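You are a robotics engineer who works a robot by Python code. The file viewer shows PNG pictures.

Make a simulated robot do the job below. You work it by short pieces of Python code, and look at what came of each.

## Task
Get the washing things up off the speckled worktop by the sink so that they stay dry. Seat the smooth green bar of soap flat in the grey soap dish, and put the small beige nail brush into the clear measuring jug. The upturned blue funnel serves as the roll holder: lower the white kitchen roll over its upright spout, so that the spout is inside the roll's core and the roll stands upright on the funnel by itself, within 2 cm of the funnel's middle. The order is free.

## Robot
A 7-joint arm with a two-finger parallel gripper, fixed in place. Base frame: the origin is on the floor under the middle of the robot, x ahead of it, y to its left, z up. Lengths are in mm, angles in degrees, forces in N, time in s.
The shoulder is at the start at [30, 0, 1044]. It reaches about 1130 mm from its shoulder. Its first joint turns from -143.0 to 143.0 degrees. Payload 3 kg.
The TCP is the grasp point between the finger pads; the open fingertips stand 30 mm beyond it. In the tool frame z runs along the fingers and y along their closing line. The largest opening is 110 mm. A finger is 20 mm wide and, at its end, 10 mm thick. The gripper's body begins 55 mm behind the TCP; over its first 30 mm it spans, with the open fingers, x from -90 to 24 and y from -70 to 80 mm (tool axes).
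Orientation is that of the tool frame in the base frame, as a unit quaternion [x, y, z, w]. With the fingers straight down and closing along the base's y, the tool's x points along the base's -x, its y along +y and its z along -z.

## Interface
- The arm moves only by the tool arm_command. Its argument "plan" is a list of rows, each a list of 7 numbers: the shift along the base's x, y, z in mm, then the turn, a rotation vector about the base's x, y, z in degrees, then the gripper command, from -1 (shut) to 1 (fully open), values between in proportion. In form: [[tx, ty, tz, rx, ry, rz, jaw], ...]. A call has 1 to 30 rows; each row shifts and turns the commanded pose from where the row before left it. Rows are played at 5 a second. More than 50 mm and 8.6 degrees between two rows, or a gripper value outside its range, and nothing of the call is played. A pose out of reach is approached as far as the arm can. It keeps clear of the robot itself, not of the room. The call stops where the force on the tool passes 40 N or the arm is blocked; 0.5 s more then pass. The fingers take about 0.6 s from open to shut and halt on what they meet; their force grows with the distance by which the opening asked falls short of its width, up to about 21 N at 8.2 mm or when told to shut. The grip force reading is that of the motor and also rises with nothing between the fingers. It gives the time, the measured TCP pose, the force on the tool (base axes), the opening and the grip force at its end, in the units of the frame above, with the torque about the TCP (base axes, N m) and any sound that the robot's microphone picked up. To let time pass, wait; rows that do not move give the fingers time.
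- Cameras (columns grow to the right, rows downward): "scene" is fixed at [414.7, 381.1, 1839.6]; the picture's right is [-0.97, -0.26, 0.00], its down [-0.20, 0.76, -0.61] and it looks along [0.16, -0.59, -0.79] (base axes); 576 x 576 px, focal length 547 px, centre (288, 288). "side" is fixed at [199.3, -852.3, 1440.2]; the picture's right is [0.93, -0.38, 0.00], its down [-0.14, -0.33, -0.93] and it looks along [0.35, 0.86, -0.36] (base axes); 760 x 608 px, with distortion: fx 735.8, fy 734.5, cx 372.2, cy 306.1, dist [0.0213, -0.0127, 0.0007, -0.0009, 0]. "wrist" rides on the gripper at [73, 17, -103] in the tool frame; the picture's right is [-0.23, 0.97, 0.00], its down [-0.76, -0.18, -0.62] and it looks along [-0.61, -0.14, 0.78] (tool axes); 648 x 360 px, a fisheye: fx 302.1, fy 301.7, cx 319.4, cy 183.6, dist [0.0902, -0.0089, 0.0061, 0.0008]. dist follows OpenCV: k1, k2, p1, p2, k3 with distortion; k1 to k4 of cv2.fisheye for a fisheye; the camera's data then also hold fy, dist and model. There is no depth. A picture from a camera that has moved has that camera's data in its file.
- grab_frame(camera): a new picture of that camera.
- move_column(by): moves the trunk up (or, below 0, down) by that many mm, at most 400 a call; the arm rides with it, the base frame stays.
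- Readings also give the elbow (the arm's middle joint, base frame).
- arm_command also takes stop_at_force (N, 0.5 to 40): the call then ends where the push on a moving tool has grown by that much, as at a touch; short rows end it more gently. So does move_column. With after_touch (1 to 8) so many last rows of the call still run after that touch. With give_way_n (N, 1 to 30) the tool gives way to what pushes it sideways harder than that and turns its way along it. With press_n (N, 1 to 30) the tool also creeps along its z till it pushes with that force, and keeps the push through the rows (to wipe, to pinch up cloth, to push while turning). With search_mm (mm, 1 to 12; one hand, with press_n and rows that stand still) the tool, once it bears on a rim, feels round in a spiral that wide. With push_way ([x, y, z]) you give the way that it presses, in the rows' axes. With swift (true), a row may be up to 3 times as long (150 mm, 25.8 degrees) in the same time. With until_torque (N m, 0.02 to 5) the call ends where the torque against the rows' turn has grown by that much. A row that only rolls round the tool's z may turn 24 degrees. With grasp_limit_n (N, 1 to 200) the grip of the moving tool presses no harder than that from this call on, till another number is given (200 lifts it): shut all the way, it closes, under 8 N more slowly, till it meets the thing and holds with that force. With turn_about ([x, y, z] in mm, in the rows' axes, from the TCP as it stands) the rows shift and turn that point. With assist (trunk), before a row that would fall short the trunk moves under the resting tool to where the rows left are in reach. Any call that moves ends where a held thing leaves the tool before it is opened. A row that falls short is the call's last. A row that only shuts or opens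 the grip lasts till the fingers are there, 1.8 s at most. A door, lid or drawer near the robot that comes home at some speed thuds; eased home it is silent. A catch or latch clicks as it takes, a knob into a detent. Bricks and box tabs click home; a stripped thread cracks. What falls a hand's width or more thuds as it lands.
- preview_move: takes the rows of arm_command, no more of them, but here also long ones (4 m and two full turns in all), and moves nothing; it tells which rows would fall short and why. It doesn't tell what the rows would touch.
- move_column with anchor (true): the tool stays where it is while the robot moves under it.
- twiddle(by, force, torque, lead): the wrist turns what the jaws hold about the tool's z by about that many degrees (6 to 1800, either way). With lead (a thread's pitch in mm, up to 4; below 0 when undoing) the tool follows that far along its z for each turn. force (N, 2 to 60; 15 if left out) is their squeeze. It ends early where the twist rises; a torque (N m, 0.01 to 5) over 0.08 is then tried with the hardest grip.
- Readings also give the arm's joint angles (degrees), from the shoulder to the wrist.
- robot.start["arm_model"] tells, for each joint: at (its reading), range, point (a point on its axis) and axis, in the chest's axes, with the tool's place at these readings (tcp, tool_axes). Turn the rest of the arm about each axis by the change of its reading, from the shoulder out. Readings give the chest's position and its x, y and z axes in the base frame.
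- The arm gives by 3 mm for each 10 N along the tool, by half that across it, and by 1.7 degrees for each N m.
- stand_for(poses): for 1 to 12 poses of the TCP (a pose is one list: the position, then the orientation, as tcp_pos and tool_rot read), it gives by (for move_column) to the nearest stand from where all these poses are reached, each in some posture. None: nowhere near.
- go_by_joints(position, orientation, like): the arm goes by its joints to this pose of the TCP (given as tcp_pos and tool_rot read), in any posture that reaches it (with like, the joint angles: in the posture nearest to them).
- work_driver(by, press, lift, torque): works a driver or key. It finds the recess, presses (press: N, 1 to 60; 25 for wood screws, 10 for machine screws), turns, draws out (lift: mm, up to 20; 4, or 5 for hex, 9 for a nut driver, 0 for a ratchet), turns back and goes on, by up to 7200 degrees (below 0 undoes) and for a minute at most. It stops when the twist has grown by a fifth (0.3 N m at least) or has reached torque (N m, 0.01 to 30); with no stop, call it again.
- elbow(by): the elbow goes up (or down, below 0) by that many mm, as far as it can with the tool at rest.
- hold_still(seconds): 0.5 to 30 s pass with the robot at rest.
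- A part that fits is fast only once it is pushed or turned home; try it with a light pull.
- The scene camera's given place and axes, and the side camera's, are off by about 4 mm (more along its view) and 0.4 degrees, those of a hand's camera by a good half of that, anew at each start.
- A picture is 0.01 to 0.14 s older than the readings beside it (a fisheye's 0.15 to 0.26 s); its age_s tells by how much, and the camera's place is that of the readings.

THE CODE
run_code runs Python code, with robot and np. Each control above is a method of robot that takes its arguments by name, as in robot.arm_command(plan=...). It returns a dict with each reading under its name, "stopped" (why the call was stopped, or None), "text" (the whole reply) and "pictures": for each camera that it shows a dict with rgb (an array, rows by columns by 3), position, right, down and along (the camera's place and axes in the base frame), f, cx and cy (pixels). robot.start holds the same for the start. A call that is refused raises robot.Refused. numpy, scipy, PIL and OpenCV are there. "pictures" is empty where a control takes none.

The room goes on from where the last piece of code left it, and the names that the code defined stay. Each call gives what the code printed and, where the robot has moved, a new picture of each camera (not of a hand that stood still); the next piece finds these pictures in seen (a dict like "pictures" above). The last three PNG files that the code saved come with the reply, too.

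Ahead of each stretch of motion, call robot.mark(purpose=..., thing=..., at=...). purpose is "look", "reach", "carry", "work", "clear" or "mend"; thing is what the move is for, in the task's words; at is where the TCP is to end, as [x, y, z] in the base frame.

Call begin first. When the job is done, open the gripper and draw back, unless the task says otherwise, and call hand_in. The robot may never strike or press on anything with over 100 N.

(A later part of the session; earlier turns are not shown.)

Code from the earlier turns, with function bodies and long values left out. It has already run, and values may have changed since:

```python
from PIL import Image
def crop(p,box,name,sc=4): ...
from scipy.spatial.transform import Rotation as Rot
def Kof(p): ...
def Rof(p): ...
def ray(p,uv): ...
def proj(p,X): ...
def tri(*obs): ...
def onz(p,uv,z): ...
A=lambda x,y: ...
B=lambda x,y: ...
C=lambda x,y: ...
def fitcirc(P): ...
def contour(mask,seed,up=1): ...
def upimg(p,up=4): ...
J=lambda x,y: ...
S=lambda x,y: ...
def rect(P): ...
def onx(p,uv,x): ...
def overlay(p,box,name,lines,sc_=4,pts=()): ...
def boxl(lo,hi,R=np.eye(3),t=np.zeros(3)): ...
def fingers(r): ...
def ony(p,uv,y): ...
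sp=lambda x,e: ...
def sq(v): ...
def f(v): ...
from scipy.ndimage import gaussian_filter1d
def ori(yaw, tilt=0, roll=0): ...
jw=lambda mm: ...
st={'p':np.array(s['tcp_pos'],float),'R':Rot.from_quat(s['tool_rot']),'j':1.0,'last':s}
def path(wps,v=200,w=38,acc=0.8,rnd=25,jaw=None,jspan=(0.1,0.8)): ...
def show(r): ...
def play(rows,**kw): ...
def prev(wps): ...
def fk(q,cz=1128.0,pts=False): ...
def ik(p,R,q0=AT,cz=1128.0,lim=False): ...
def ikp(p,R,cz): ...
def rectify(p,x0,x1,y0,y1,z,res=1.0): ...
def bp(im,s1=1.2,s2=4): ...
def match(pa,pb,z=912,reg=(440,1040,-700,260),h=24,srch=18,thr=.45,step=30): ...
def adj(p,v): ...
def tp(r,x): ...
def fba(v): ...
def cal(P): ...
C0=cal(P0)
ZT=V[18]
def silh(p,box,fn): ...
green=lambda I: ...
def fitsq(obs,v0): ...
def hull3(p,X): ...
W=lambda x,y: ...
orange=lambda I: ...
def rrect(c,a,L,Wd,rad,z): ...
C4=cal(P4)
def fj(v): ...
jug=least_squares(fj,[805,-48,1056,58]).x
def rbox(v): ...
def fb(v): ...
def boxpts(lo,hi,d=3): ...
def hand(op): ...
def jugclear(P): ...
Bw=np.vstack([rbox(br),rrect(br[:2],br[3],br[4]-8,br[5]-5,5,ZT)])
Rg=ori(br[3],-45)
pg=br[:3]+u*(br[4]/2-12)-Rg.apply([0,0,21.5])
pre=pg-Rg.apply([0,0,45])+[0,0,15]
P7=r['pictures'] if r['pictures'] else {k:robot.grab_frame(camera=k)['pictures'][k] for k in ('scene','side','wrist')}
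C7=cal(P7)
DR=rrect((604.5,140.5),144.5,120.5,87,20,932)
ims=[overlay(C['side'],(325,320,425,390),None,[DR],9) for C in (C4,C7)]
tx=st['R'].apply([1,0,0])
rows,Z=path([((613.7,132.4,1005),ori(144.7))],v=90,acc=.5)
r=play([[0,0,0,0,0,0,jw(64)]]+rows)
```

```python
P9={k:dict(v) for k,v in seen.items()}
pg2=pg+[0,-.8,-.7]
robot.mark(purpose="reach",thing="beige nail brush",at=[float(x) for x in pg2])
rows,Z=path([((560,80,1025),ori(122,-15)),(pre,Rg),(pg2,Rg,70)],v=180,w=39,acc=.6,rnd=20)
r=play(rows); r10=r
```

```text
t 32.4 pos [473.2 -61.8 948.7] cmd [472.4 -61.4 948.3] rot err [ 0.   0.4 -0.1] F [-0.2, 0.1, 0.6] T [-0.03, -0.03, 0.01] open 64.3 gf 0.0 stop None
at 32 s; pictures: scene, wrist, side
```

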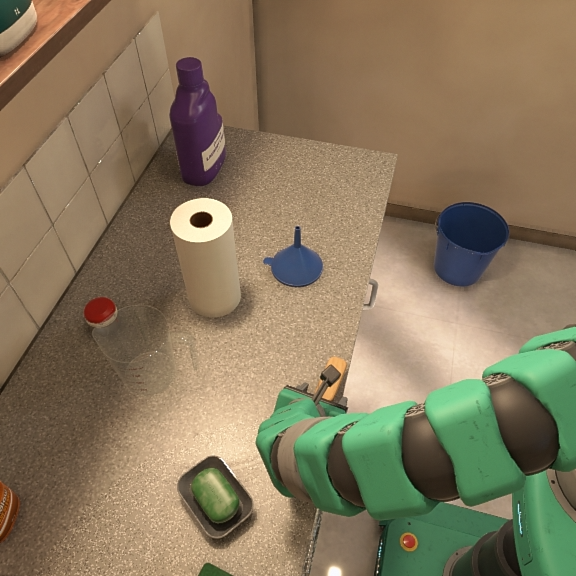

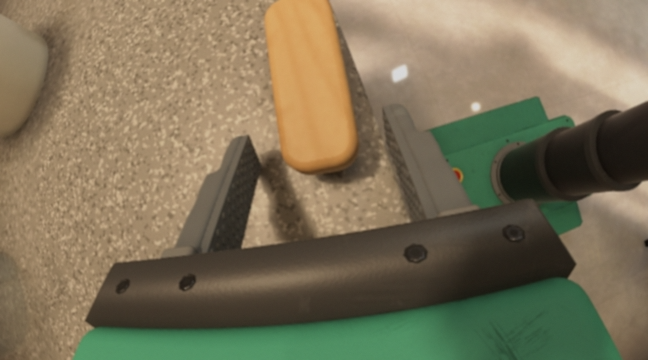

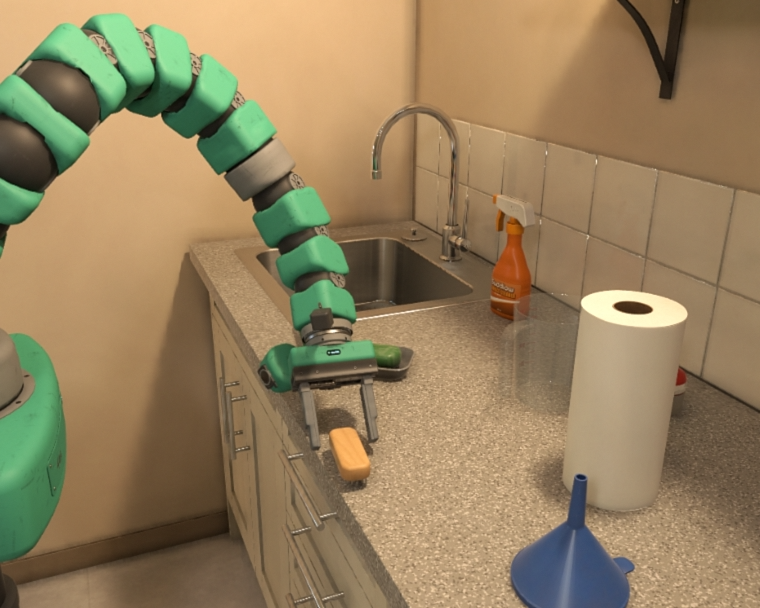

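```python
r=play([[0,0,0,0,0,0,-1]],grasp_limit_n=20); r11=r
for tl in (26,28,29,30,32):
    Rj=ori(-3.6,tl);print(tl,end=' ')
    prev([((480,-60,1020),ori(78,-40)),((650,-50,1185),ori(15,18)),((812,-50,1180),Rj),((812,-50,1100),Rj),((814,-50,1024),Rj)])
```

```text
t 33.4 pos [473.3 -61.3 948.6] cmd [472.4 -61.4 948.3] rot err [ 0.1 -0.1 -0.1] F [-0.7, -0.1, 0.1] T [-0.05, 0.02, -0.01] open 35.2 gf 20.3 stop None
26 every row is in reach
28 every row is in reach
29 every row is in reach
30 every row is in reach
32 every row is in reach
at 33 s; pictures: scene, wrist, side
```

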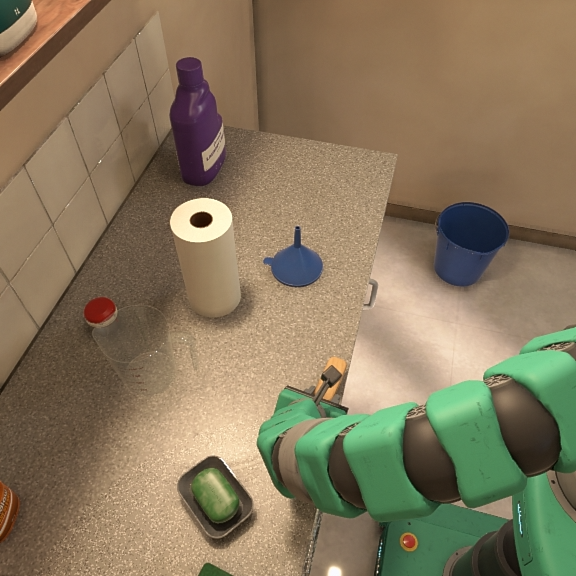

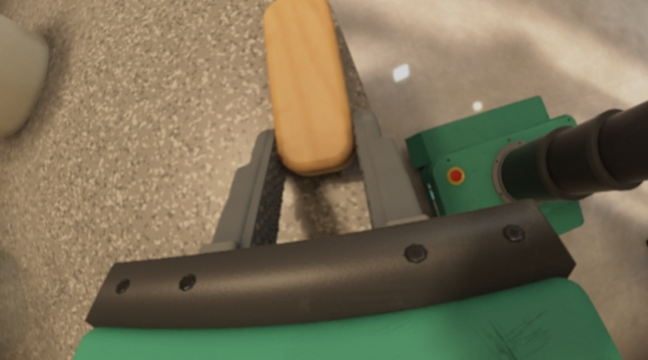

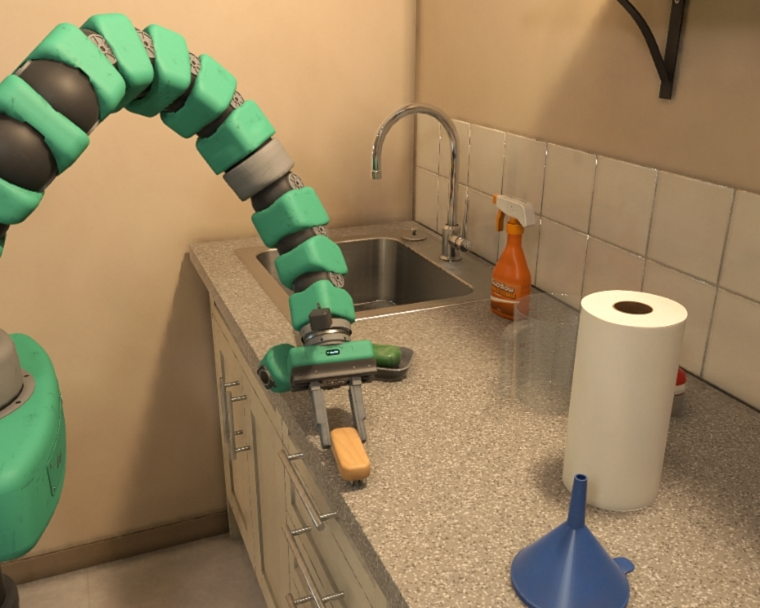

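```python
P11={k:dict(v) for k,v in seen.items()}
for tl in (16,18,20,22,24):
    Rj=ori(-3.6,tl);print(tl,end=' ')
    prev([((480,-60,1020),ori(78,-40)),((650,-50,1185),ori(15,15)),((815,-50,1180),Rj),((815,-50,1100),Rj),((815,-50,1018),Rj)])
Bt=Rg.inv().apply(Bw-np.array(r11['tcp_pos']));Bt[:,1]-=(Bt[:,1].max()+Bt[:,1].min())/2
for tl in (18,20,22,24,26):
    R=ori(-3.6,tl);Bq=R.apply(Bt);Hq=R.apply(hand(44));best=[]
    for gap in (0,3,6,9,12):
        z=ZT+3+gap-Bq[:,2].min()
        cs=[(min(jugclear(Hq+[jug[0]+dx,jug[1]-dx*.06,z]),jugclear(Bq+[jug[0]+dx,jug[1]-dx*.06,z])),dx) for dx in range(-12,21,2)]
        c_=max(cs);best.append((gap,round(z),round(float(c_[0]),1),c_[1]))
    print(tl,best)
```

```text
16 every row is in reach
18 every row is in reach
20 every row is in reach
22 every row is in reach
24 every row is in reach
18 [(0, 1014, 3.1, 12), (3, 1017, 5.9, 12), (6, 1020, 8.8, 6), (9, 1023, 11.8, 6), (12, 1026, 12.7, 6)]
20 [(0, 1014, 1.9, 14), (3, 1017, 4.7, 2), (6, 1020, 7.6, 2), (9, 1023, 10.6, 2), (12, 1026, 13.4, 4)]
22 [(0, 1015, 0.6, 16), (3, 1018, 3.3, 8), (6, 1021, 6.2, 8), (9, 1024, 9.2, 8), (12, 1027, 12.2, 4)]
24 [(0, 1015, 0.1, 10), (3, 1018, 2.0, 10), (6, 1021, 4.8, 10), (9, 1024, 7.6, -2), (12, 1027, 10.6, 6)]
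26 [(0, 1014, -0.6, 2), (3, 1017, 0.3, 12), (6, 1020, 3.0, 12), (9, 1023, 6.0, 6), (12, 1026, 8.9, 6)]
at 33 s; pictures: scene, wrist, side
```

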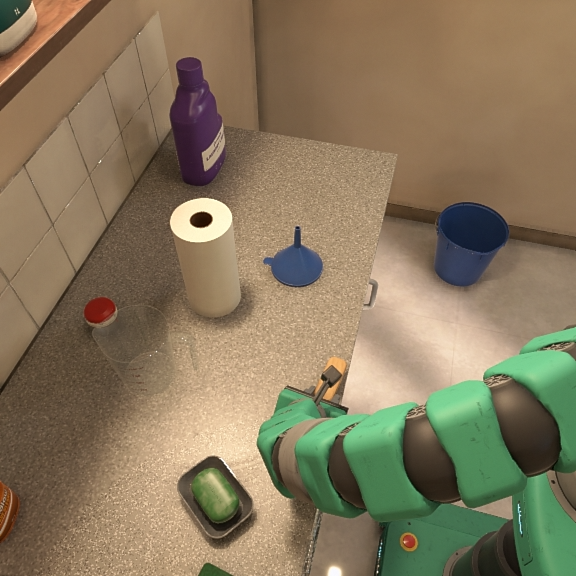

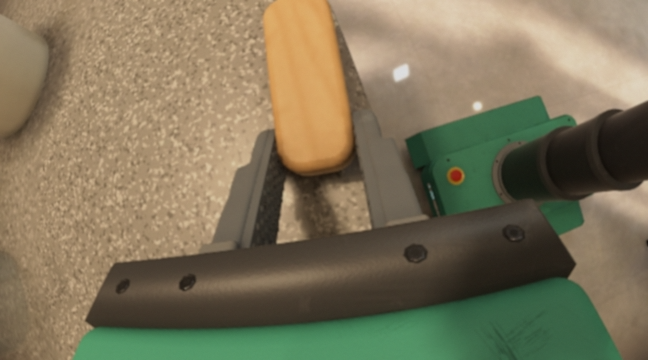

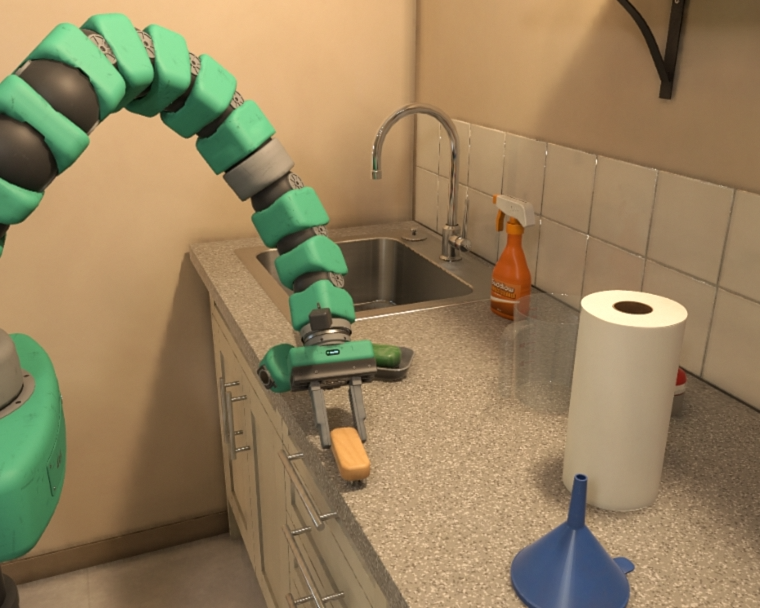

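```python
for tl in (8,10,12,14):
    Rj=ori(-3.6,tl);print(tl,end=' ')
    prev([((480,-60,1020),ori(78,-40)),((650,-50,1185),ori(15,12)),((816,-50,1175),ori(-3.6,18)),((820,-50,1080),Rj),((822,-50,1010),Rj)])
for tl in (8,10,12,14,16):
    R=ori(-3.6,tl);Bq=R.apply(Bt);Hq=R.apply(hand(46));best=[]
    z=ZT+3-Bq[:,2].min()
    print(tl,round(z),[(dx,round(float(jugclear(Hq+[jug[0]+dx,jug[1]-dx*.06,z])),1),round(float(jugclear(Bq+[jug[0]+dx,jug[1]-dx*.06,z])),1)) for dx in range(4,25,4)])
```

```text
8 every row is in reach
10 every row is in reach
12 every row is in reach
14 every row is in reach
8 1011 [(4, 6.2, -1.5), (8, 6.0, 1.3), (12, 6.2, 5.3), (16, 6.1, 6.9), (20, 4.3, 3.0), (24, 1.3, -0.8)]
10 1012 [(4, 5.8, 0.1), (8, 5.7, 4.0), (12, 5.8, 7.9), (16, 5.9, 6.1), (20, 3.7, 2.2), (24, 0.7, -1.5)]
12 1013 [(4, 5.2, 2.8), (8, 5.4, 6.7), (12, 5.3, 9.1), (16, 5.5, 5.3), (20, 3.1, 1.4), (24, 0.1, -1.5)]
14 1013 [(4, 4.6, 5.6), (8, 4.7, 9.5), (12, 4.6, 8.3), (16, 4.7, 4.5), (20, 2.5, 0.6), (24, -0.6, -1.0)]
16 1014 [(4, 4.0, 8.4), (8, 3.8, 11.4), (12, 3.8, 7.6), (16, 3.8, 3.7), (20, 1.9, -0.1), (24, -1.2, -0.2)]
at 33 s; pictures: scene, wrist, side
```

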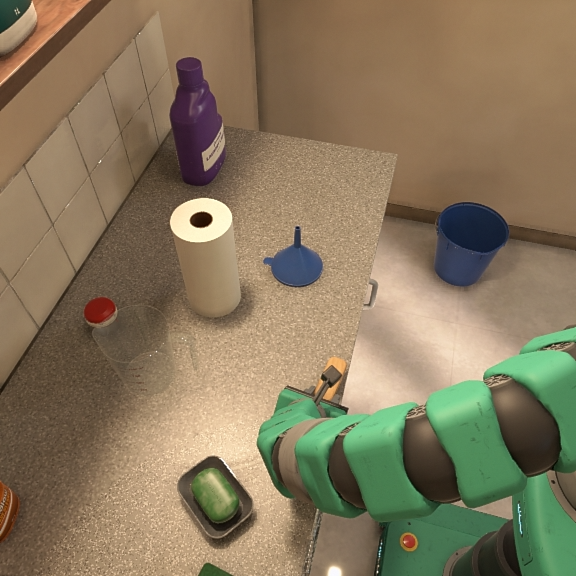

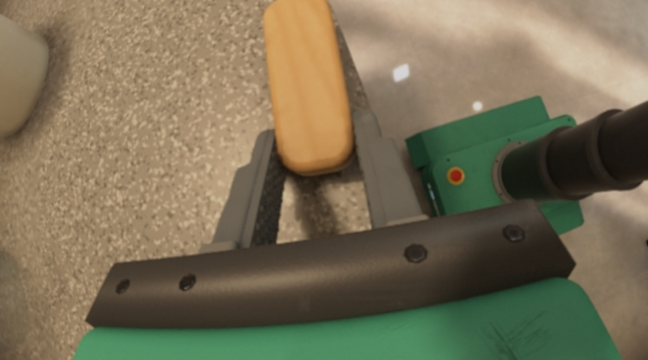

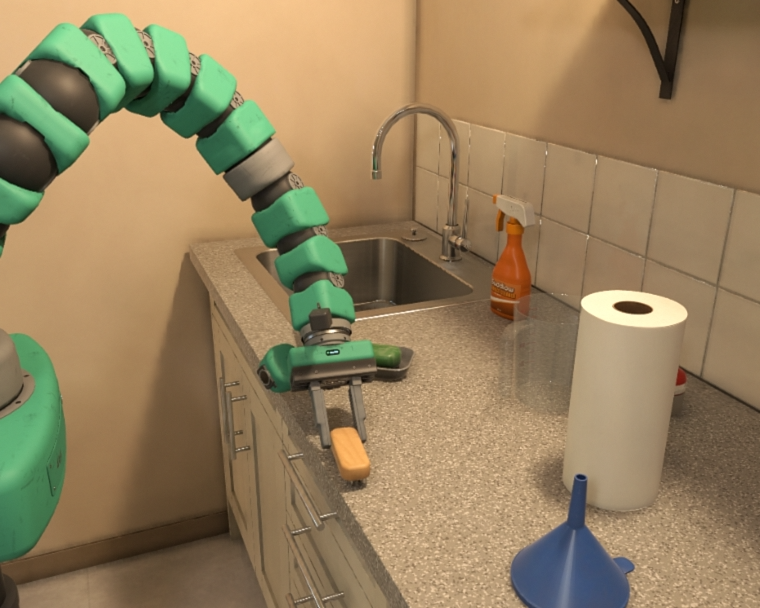

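```python
pj=np.array([jug[0]+11-.5,jug[1]-.7-.5,1013.])
robot.mark(purpose="carry",thing="beige nail brush into the clear measuring jug",at=[float(x) for x in pj])
rows,Z=path([((478,-61,1010),ori(79,-42),120),((660,-52,1190),ori(14,4)),((pj[0]-4,pj[1],1190),ori(-3.6,14)),((pj[0],pj[1],1162),ori(-3.6,13),90)],v=180,w=36,acc=.7,rnd=22)
print(len(rows),robot.preview_move(plan=rows)['text'])
cl=[round(float(jugclear(Rot.from_quat(z[3:]).apply(Bt)+z[:3]))) for z in Z];print(cl)
r=play(rows); r12=r; print(r['text'])
```

```text
23 every row is in reach
[267, 266, 265, 262, 257, 246, 229, 210, 191, 172, 154, 139, 126, 118, 114, 110, 93, 64, 37, 38, 41, 34, 30, 29]
t 38.3 pos [ 817.   -49.5 1162.6] cmd [ 816.4  -50.7 1162. ] rot err [ 0.1 -0.1  0. ] F [0.0, -0.4, -0.2] T [0.04, -0.01, 0.01] open 35.2 gf 20.7 stop None
time: 38.3
tcp_pos: [817.0, -49.5, 1162.6]
tool_rot: [0.031, 0.993, -0.003, 0.114]
ft_force: [0.0, -0.4, -0.2]
torque: [0.04, -0.01, 0.01]
opening: 35.2
gripper_force: 20.7
joint angles: [10.4, 24.9, -4.3, -1.8, 2.0, 33.0, 2.3]
elbow: [525.4, -42.9, 1365.3]
joints allow a turn about the tool's z of: [170.0, -170.0]
trunk travel left (down, up): [-423.0, 67.0]
chest position: [0.6, -0.9, 1128.0]
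chest axes: [[1.0, 0.0, -0.0007], [0.0, 1.0, -0.0001], [0.0007, 0.0001, 1.0]]
at 38 s; pictures: scene, wrist, side
```

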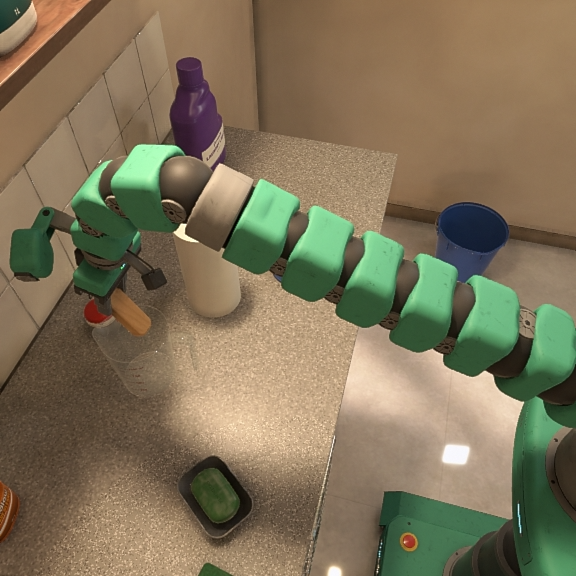

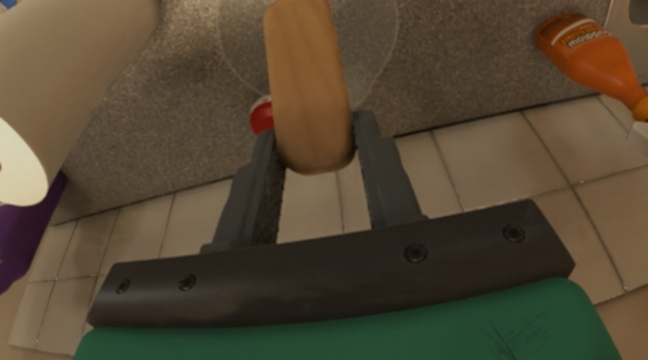

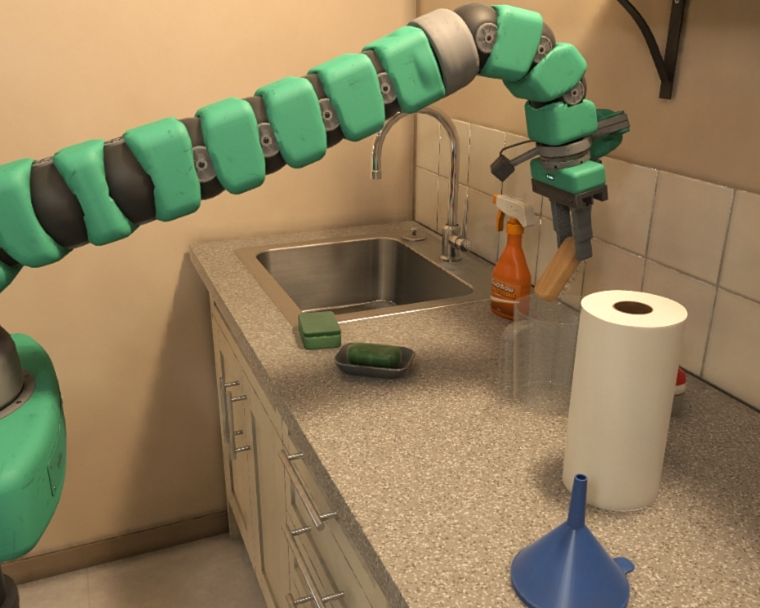

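```python
P12={k:dict(v) for k,v in seen.items()};C12=cal(P12)
def circ(c,rad,z,n=90): a=np.linspace(0,2*np.pi,n);return np.c_[c[0]+rad*np.cos(a),c[1]+rad*np.sin(a),np.full(n,z)]
JL=[circ(jug,jug[3],jug[2]),circ(jug,48.5,912)]
Bnow=tp(r12,Bt)
overlay(C12['wrist'],(0,0,420,220),'j.png',JL+[circ((748.6,-258.4),55,1139.8),circ((748.6,-258.4),20,1139.8),circ((748.6,-258.4),55,ZT)],4)
ims=[overlay(C12['side'],(490,220,620,420),None,JL+[hull3(C12['side'],Bnow)],5),overlay(C12['scene'],(70,275,210,400),None,JL+[hull3(C12['scene'],Bnow)],8)]
Image.fromarray(np.hstack([np.array(i) for i in ims])).save('k.png')
```

```text
at 38 s; pictures: j.png, k.png
```

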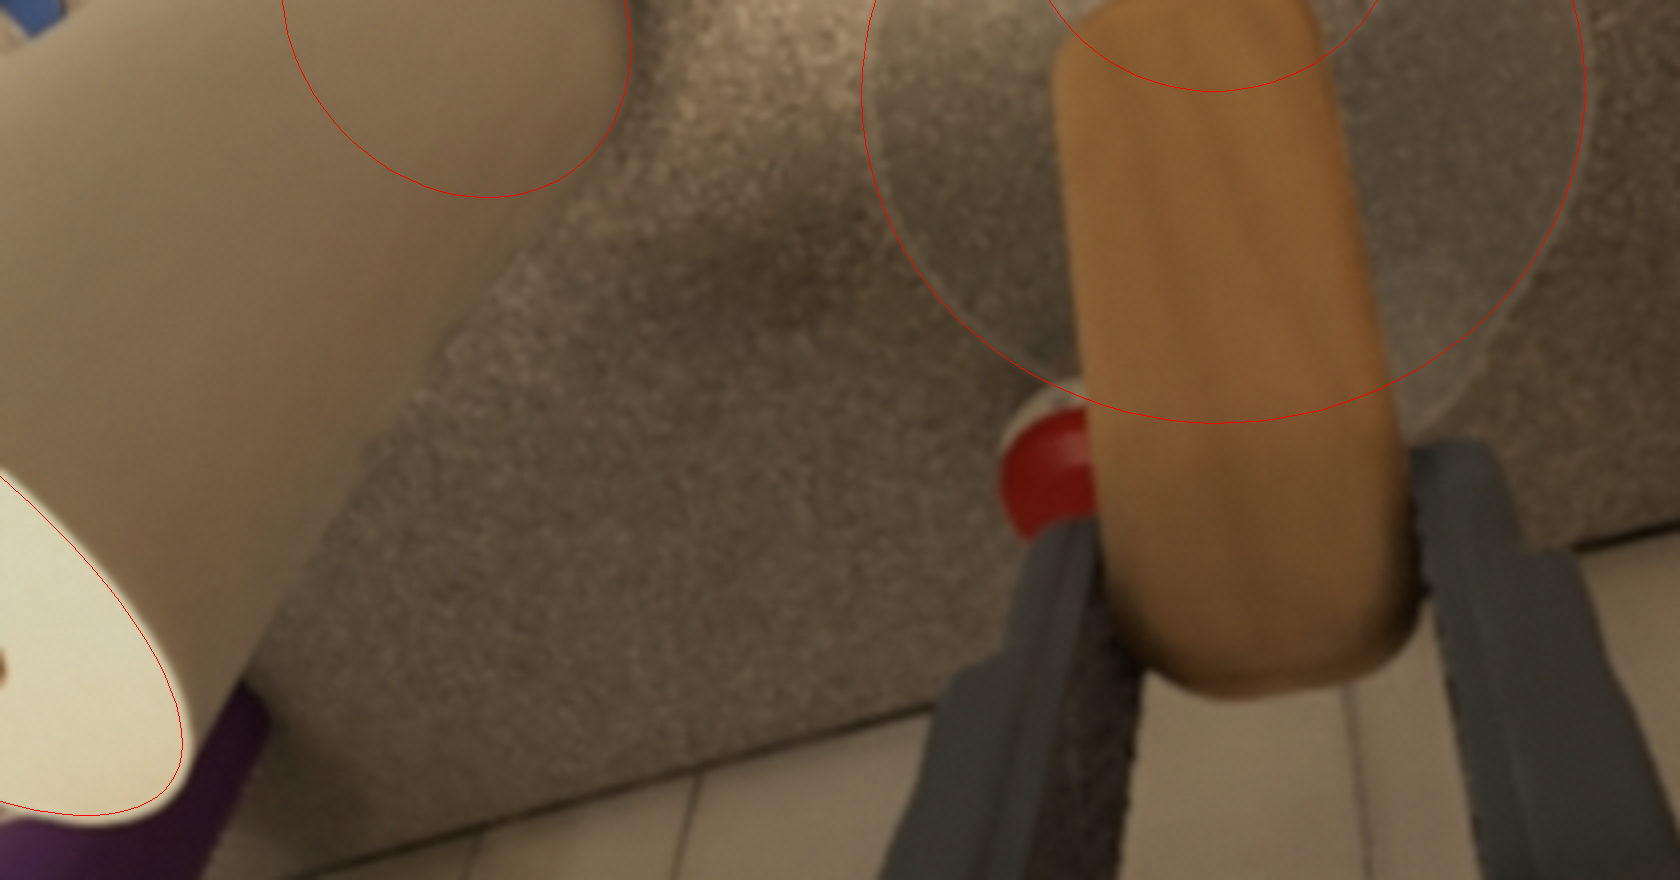

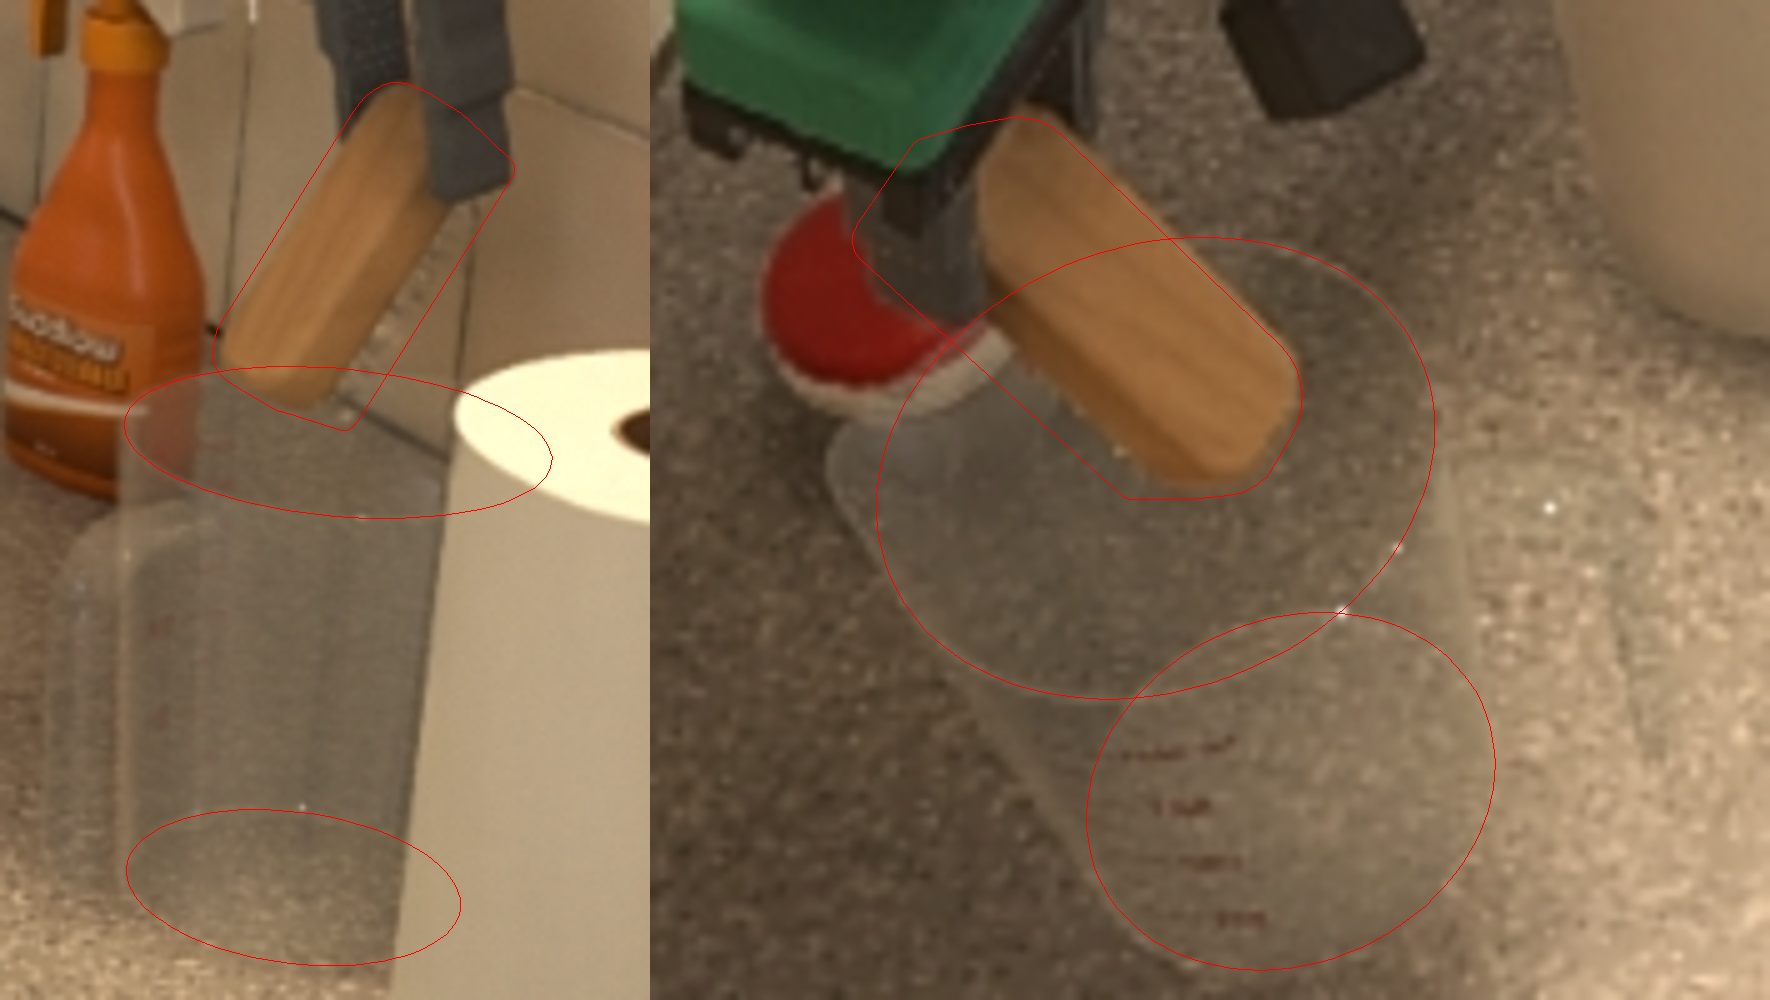

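```python
rows,Z=path([((pj[0],pj[1]+.5,1030),ori(-3.6,12))],v=100,acc=.6)
r=play(rows)
if not r['stopped'] and np.linalg.norm(r['ft_force'])<3:
    r=play([[0,0,-3,0,0,0,-1]]*3+[[0,0,-2,0,0,0,-1]]*4,stop_at_force=2.5)
r13=r
```

```text
t 40.7 pos [ 816.2  -49.  1030.4] cmd [ 816.4  -50.2 1030. ] rot err [-0.1 -0.2  0. ] F [-0.2, 0.0, 0.5] T [-0.01, -0.04, -0.01] open 35.2 gf 20.6 stop None
t 42.8 pos [ 816.5  -50.6 1014.3] cmd [ 816.4  -50.2 1013. ] rot err [-0.1 -0.2  0. ] F [-0.1, 0.4, -0.9] T [0.05, -0.02, 0.01] open 35.2 gf 21.0 stop None
at 43 s; pictures: scene, wrist, side
```

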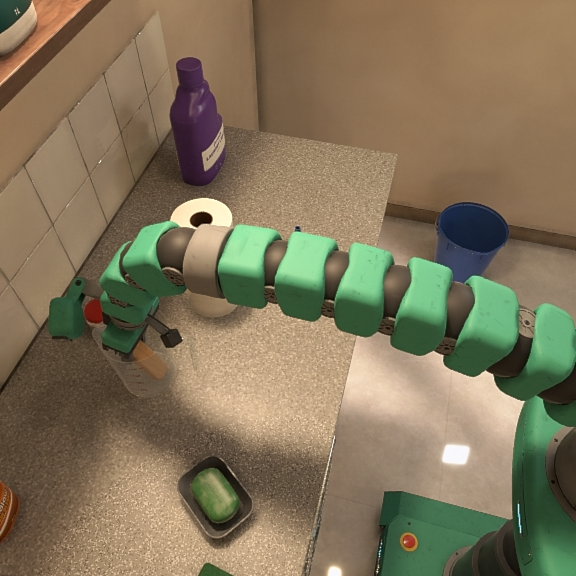

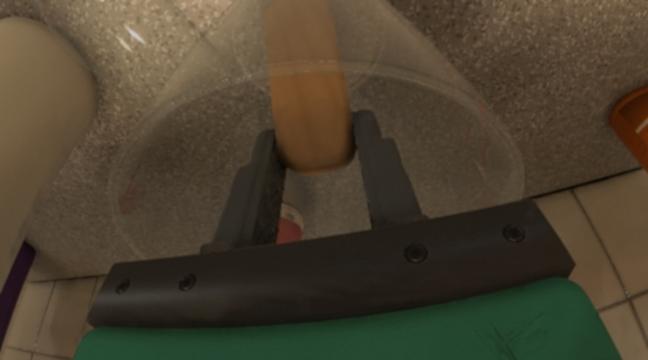

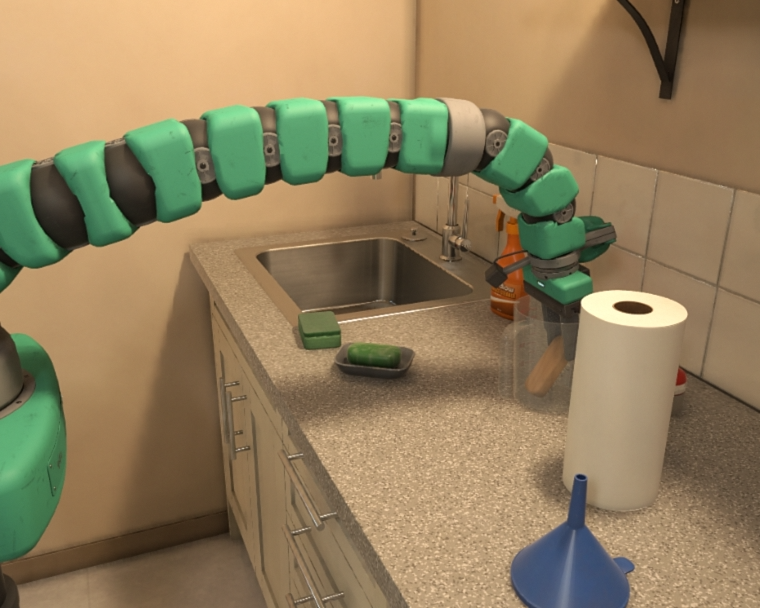

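```python
robot.mark(purpose="clear",thing="beige nail brush",at=[812,-50,1120])
r=play([[0,0,0,0,0,0,jw(44)]]); r14=r
RC=np.array([748.6,-258.4]);FC=np.array([599.2,-381.6])
def pinch(c,yaw,z,roll=0):
    R=ori(yaw,0,roll);y=ori(yaw).apply([0,1,0]);return np.array([c[0]+36.2*y[0],c[1]+36.2*y[1],z]),R
up=[((812,-50,1120),ori(-3.6,12))]
for dz in (0,-66):
    print('trunk +',-dz)
    for zc in (1255,1265,1275,1285):
        prev(up+[pinch(RC,70,1195+dz),pinch(RC,70,1125+dz),pinch(RC,70,1170+dz),pinch((RC+FC)/2,63,zc+dz),pinch(FC,56,zc+dz),pinch(FC,56,1185+dz)])
```

```text
t 43.3 pos [ 817.1  -50.4 1013.5] cmd [ 816.4  -50.2 1013. ] rot err [-0.1 -0.1  0. ] F [0.3, 0.5, -0.4] T [-0.01, 0.0, -0.02] open 44.1 gf 0.0 stop None
trunk + 0
would fall short: row 2 (row 2: joint 6 at its end (1 is at the shoulder); short by 23.0 mm and 8.0 degrees; another posture of the arm reaches the last pose; with assist the robot looks for a place from which the rows are in reach)
would fall short: row 2, 5 (row 2: joint 6 at its end (1 is at the shoulder); short by 23.0 mm and 8.0 degrees; another posture of the arm reaches the last pose; with assist the robot looks for a place from which the rows are in reach)
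would fall short: row 2, 5 (row 2: joint 6 at its end (1 is at the shoulder); short by 23.0 mm and 8.0 degrees; another posture of the arm reaches the last pose; with assist the robot looks for a place from which the rows are in reach)
would fall short: row 2, 5 (row 2: joint 6 at its end (1 is at the shoulder); short by 23.0 mm and 8.0 degrees; another posture of the arm reaches the last pose; with assist the robot looks for a place from which the rows are in reach)
trunk + 66
every row is in reach
every row is in reach
every row is in reach
every row is in reach
at 43 s; pictures: scene, wrist, side
```

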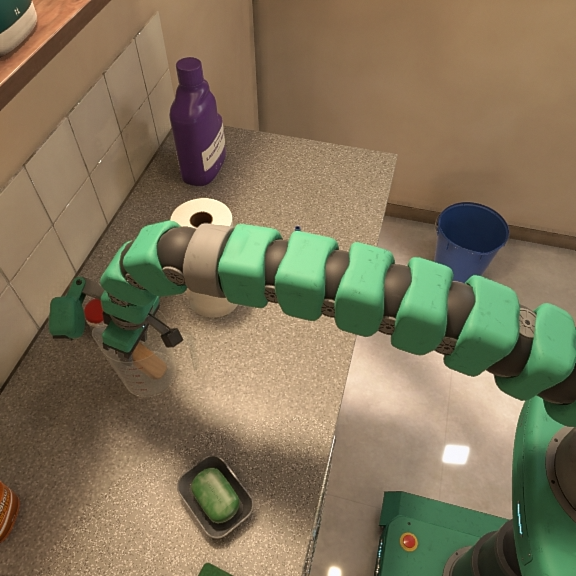

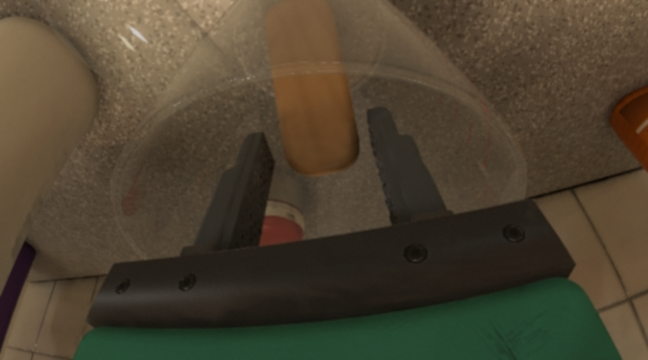

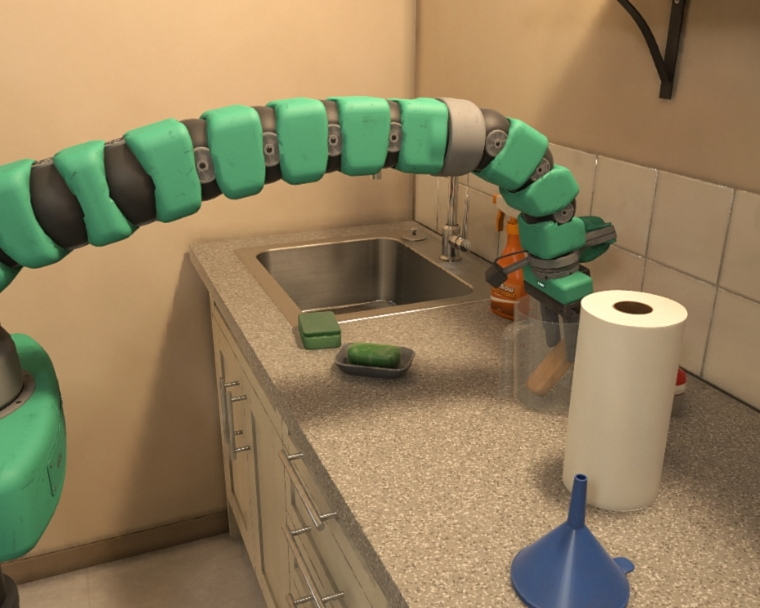

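```python
robot.mark(purpose="clear",thing="beige nail brush",at=[816,-50,1079])
r=robot.move_column(by=66); st['p']=st['p']+[0,0,66]; show(r); print(r['text'])
if not r['stopped'] and np.linalg.norm(r['ft_force'])<1.5 and abs(r['tcp_pos'][2]-st['p'][2])<4:
    pr,Rr=pinch(RC,70,1120)
    robot.mark(purpose="reach",thing="white kitchen roll",at=[float(x) for x in pr])
    rows,Z=path([((814,-51,1125),ori(-2,12),130),((765,-110,1205),ori(25,7)),(pr+[0,0,85],Rr),(pr+[0,0,66],Rr,80)],v=170,w=36,acc=.6,rnd=20,jaw=jw(58),jspan=(.3,.6))
    t=robot.preview_move(plan=rows)['text'];print(len(rows),t)
    H=hand(58)
    def rollclear(P,c=RC,top=1140):
        dr=np.hypot(P[:,0]-c[0],P[:,1]-c[1])-55;dz=P[:,2]-top
        return np.where((dr<0)&(dz<0),np.maximum(dr,dz),np.hypot(np.maximum(dr,0),np.maximum(dz,0))).min()
    cl=[(round(float(jugclear(Rot.from_quat(z[3:]).apply(H)+z[:3]))),round(float(rollclear(Rot.from_quat(z[3:]).apply(H)+z[:3])))) for z in Z];print(cl)
```

```text
t 44.6 pos [ 815.8  -50.5 1078.5] cmd [ 816.4  -50.2 1079. ] rot err [0.  0.2 0.1] F [0.4, -0.3, 0.2] T [-0.01, 0.0, 0.0] open 44.1 gf 0.1 stop None
time: 44.6
tcp_pos: [815.8, -50.5, 1078.5]
tool_rot: [0.03, 0.994, -0.003, 0.103]
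ft_force: [0.4, -0.3, 0.2]
torque: [-0.01, 0.0, 0.0]
opening: 44.1
gripper_force: 0.1
joint angles: [10.1, 25.0, -4.5, 5.1, 1.9, 24.1, 1.9]
elbow: [538.0, -39.0, 1378.8]
trunk travel left (down, up): [-489.0, 1.0]
chest position: [1.5, 1.0, 1194.2]
chest axes: [[1.0, 0.0, -0.0009], [0.0, 1.0, 0.0], [0.0009, 0.0, 1.0]]
17 every row is in reach
[(10, 88), (10, 88), (15, 88), (32, 88), (50, 87), (69, 88), (90, 81), (107, 69), (118, 58), (122, 45), (128, 36), (139, 35), (153, 35), (169, 35), (182, 33), (181, 24), (178, 17), (177, 16)]
at 45 s; pictures: scene, wrist, side
```

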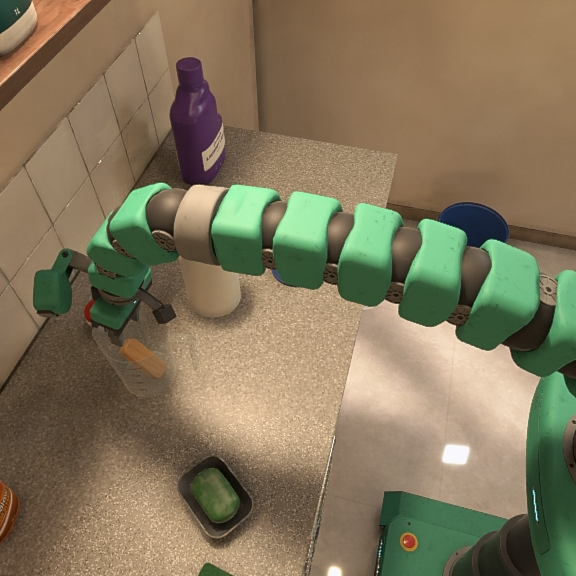

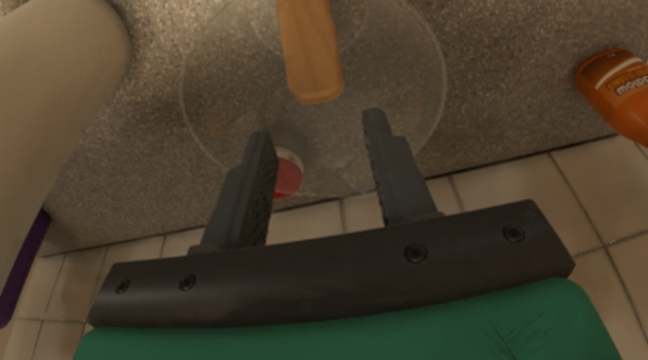

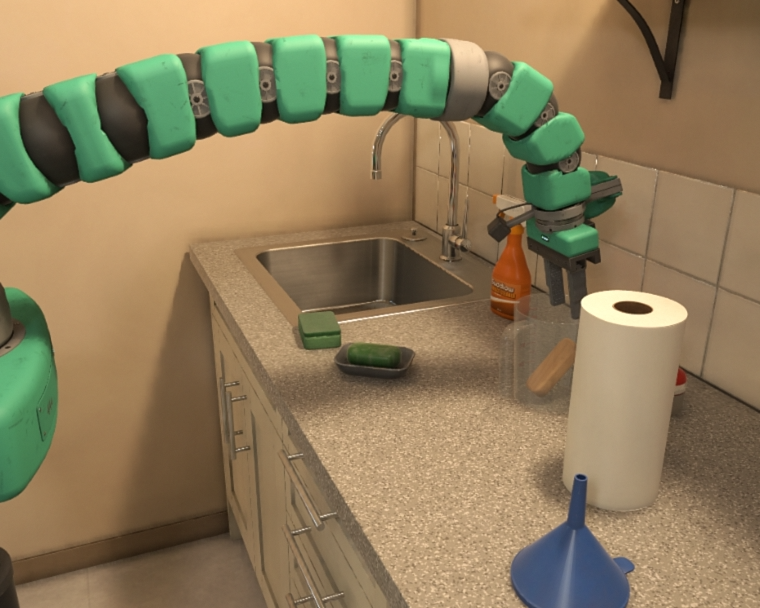

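```python
r=play(rows); r15=r; print(r['text'])
```

```text
t 48.4 pos [ 715.3 -246.6 1188.2] cmd [ 714.6 -246.  1186. ] rot err [ 0.2  0.1 -0.1] F [-0.2, -0.2, -0.8] T [0.01, -0.01, 0.03] open 58.0 gf 0.1 stop None
time: 48.4
tcp_pos: [715.3, -246.6, 1188.2]
tool_rot: [-0.573, 0.82, 0.002, 0.0]
ft_force: [-0.2, -0.2, -0.8]
torque: [0.01, -0.01, 0.03]
opening: 58.0
gripper_force: 0.1
joint angles: [27.9, 23.3, -5.2, 1.9, 3.8, 34.0, -87.3]
elbow: [487.8, -175.7, 1446.2]
joints allow a turn about the tool's z of: [270.0, -90.0]
trunk travel left (down, up): [-489.0, 1.0]
chest position: [1.3, 1.0, 1194.7]
chest axes: [[1.0, 0.0, -0.0008], [0.0, 1.0, 0.0], [0.0008, 0.0, 1.0]]
at 48 s; pictures: scene, wrist, side
```

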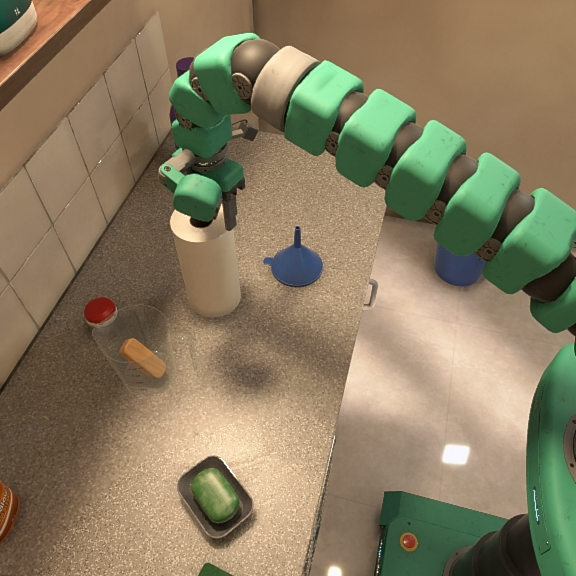

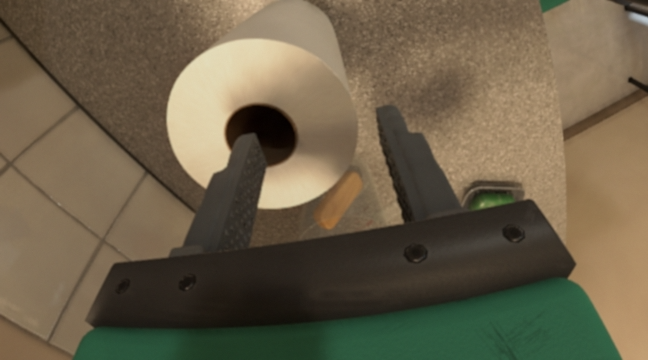

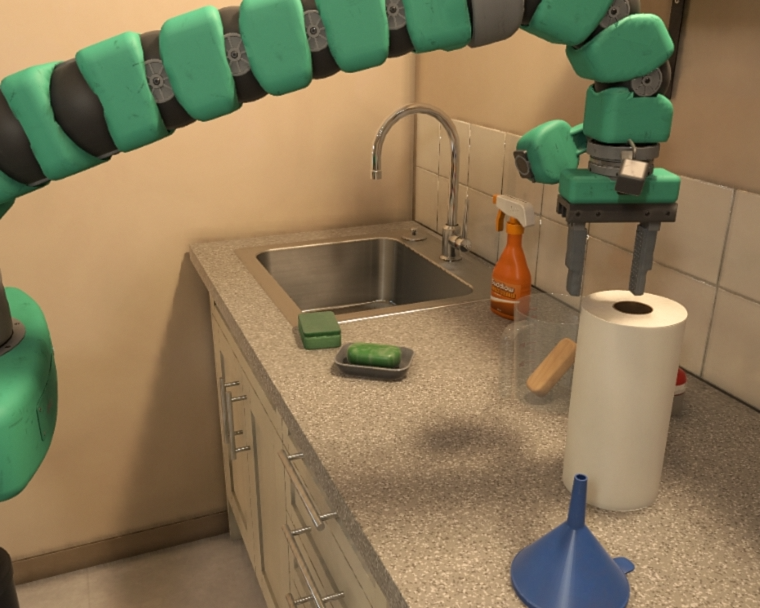

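```python
P15={k:dict(v) for k,v in seen.items()};C15=cal(P15)
from scipy.ndimage import map_coordinates
def edgefit(p,X,w=5,sign=0,chan=None):
    uv=proj(p,X);t=np.gradient(uv,axis=0);n=np.c_[t[:,1],-t[:,0]];n/=np.linalg.norm(n,axis=1)[:,None]
    I=p['rgb'].astype(float);d=np.linspace(-w,w,int(w*8)+1);out=[]
    for a,b in zip(uv,n):
        q=a+d[:,None]*b
        pr_=np.array([map_coordinates(I[...,c],[q[:,1],q[:,0]],order=1) for c in range(3)])
        g=np.linalg.norm(gaussian_filter1d(pr_,3,axis=1,order=1),axis=0);i=g.argmax()
        if 2<i<len(d)-3: out.append(q[i])
    return np.array(out)
w=C15['wrist']
eo=edgefit(w,circ(RC,55,1140));ei=edgefit(w,circ(RC,20,1140))
for z in (1138,1140,1142): print(z,fitcirc(onz(w,eo,z)),fitcirc(onz(w,ei,z)))
for k in ('scene','side'):
    print(k,fitcirc(onz(C0[k],edgefit(C0[k],circ(RC,55,1140),3),1140)),fitcirc(onz(C0[k],edgefit(C0[k],circ(RC,20,1140),3),1140)))
print((P15['wrist']['position']-np.array(r15['tcp_pos']))@Rot.from_quat(r15['tool_rot']).as_matrix())
overlay(w,(140,0,440,250),'l.png',[circ(RC,55,1140),circ(RC,20,1140),circ(RC,55,ZT)]+fingers(r15),4)
FL=[circ(FC,56,ZT+2),circ(FC,5,1034.8),circ(FC,8,985)]
ims=[overlay(C0['side'],(500,468,650,608),None,FL,6),overlay(C0['scene'],(257,220,332,290),None,FL,12)]
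Image.fromarray(np.hstack([np.array(i) for i in ims])).save('m.png')
```

```text
1138 (array([ 750.9, -255.4,   56.6]), np.float64(1.4269632123798368)) (array([ 750.1, -255.5,   20.8]), np.float64(1.0652630931447382))
1140 (array([ 749.9, -256.1,   55.9]), np.float64(1.4078226897514092)) (array([ 749.1, -256.2,   20.6]), np.float64(1.0510662807037099))
1142 (array([ 748.9, -256.8,   55.1]), np.float64(1.3886831068103351)) (array([ 748.1, -256.9,   20.3]), np.float64(1.036870327822989))
scene (array([ 749. , -257.9,   55.9]), np.float64(0.31791709660313594)) (array([ 748.5, -257.4,   20.3]), np.float64(0.18028280673940725))
side (array([ 747.9, -259.7,   55.8]), np.float64(0.6438982042306006)) (array([ 747.3, -259.7,   20.2]), np.float64(0.2995958516709448))
[  72.9   16.3 -103. ]
at 48 s; pictures: l.png, m.png
```

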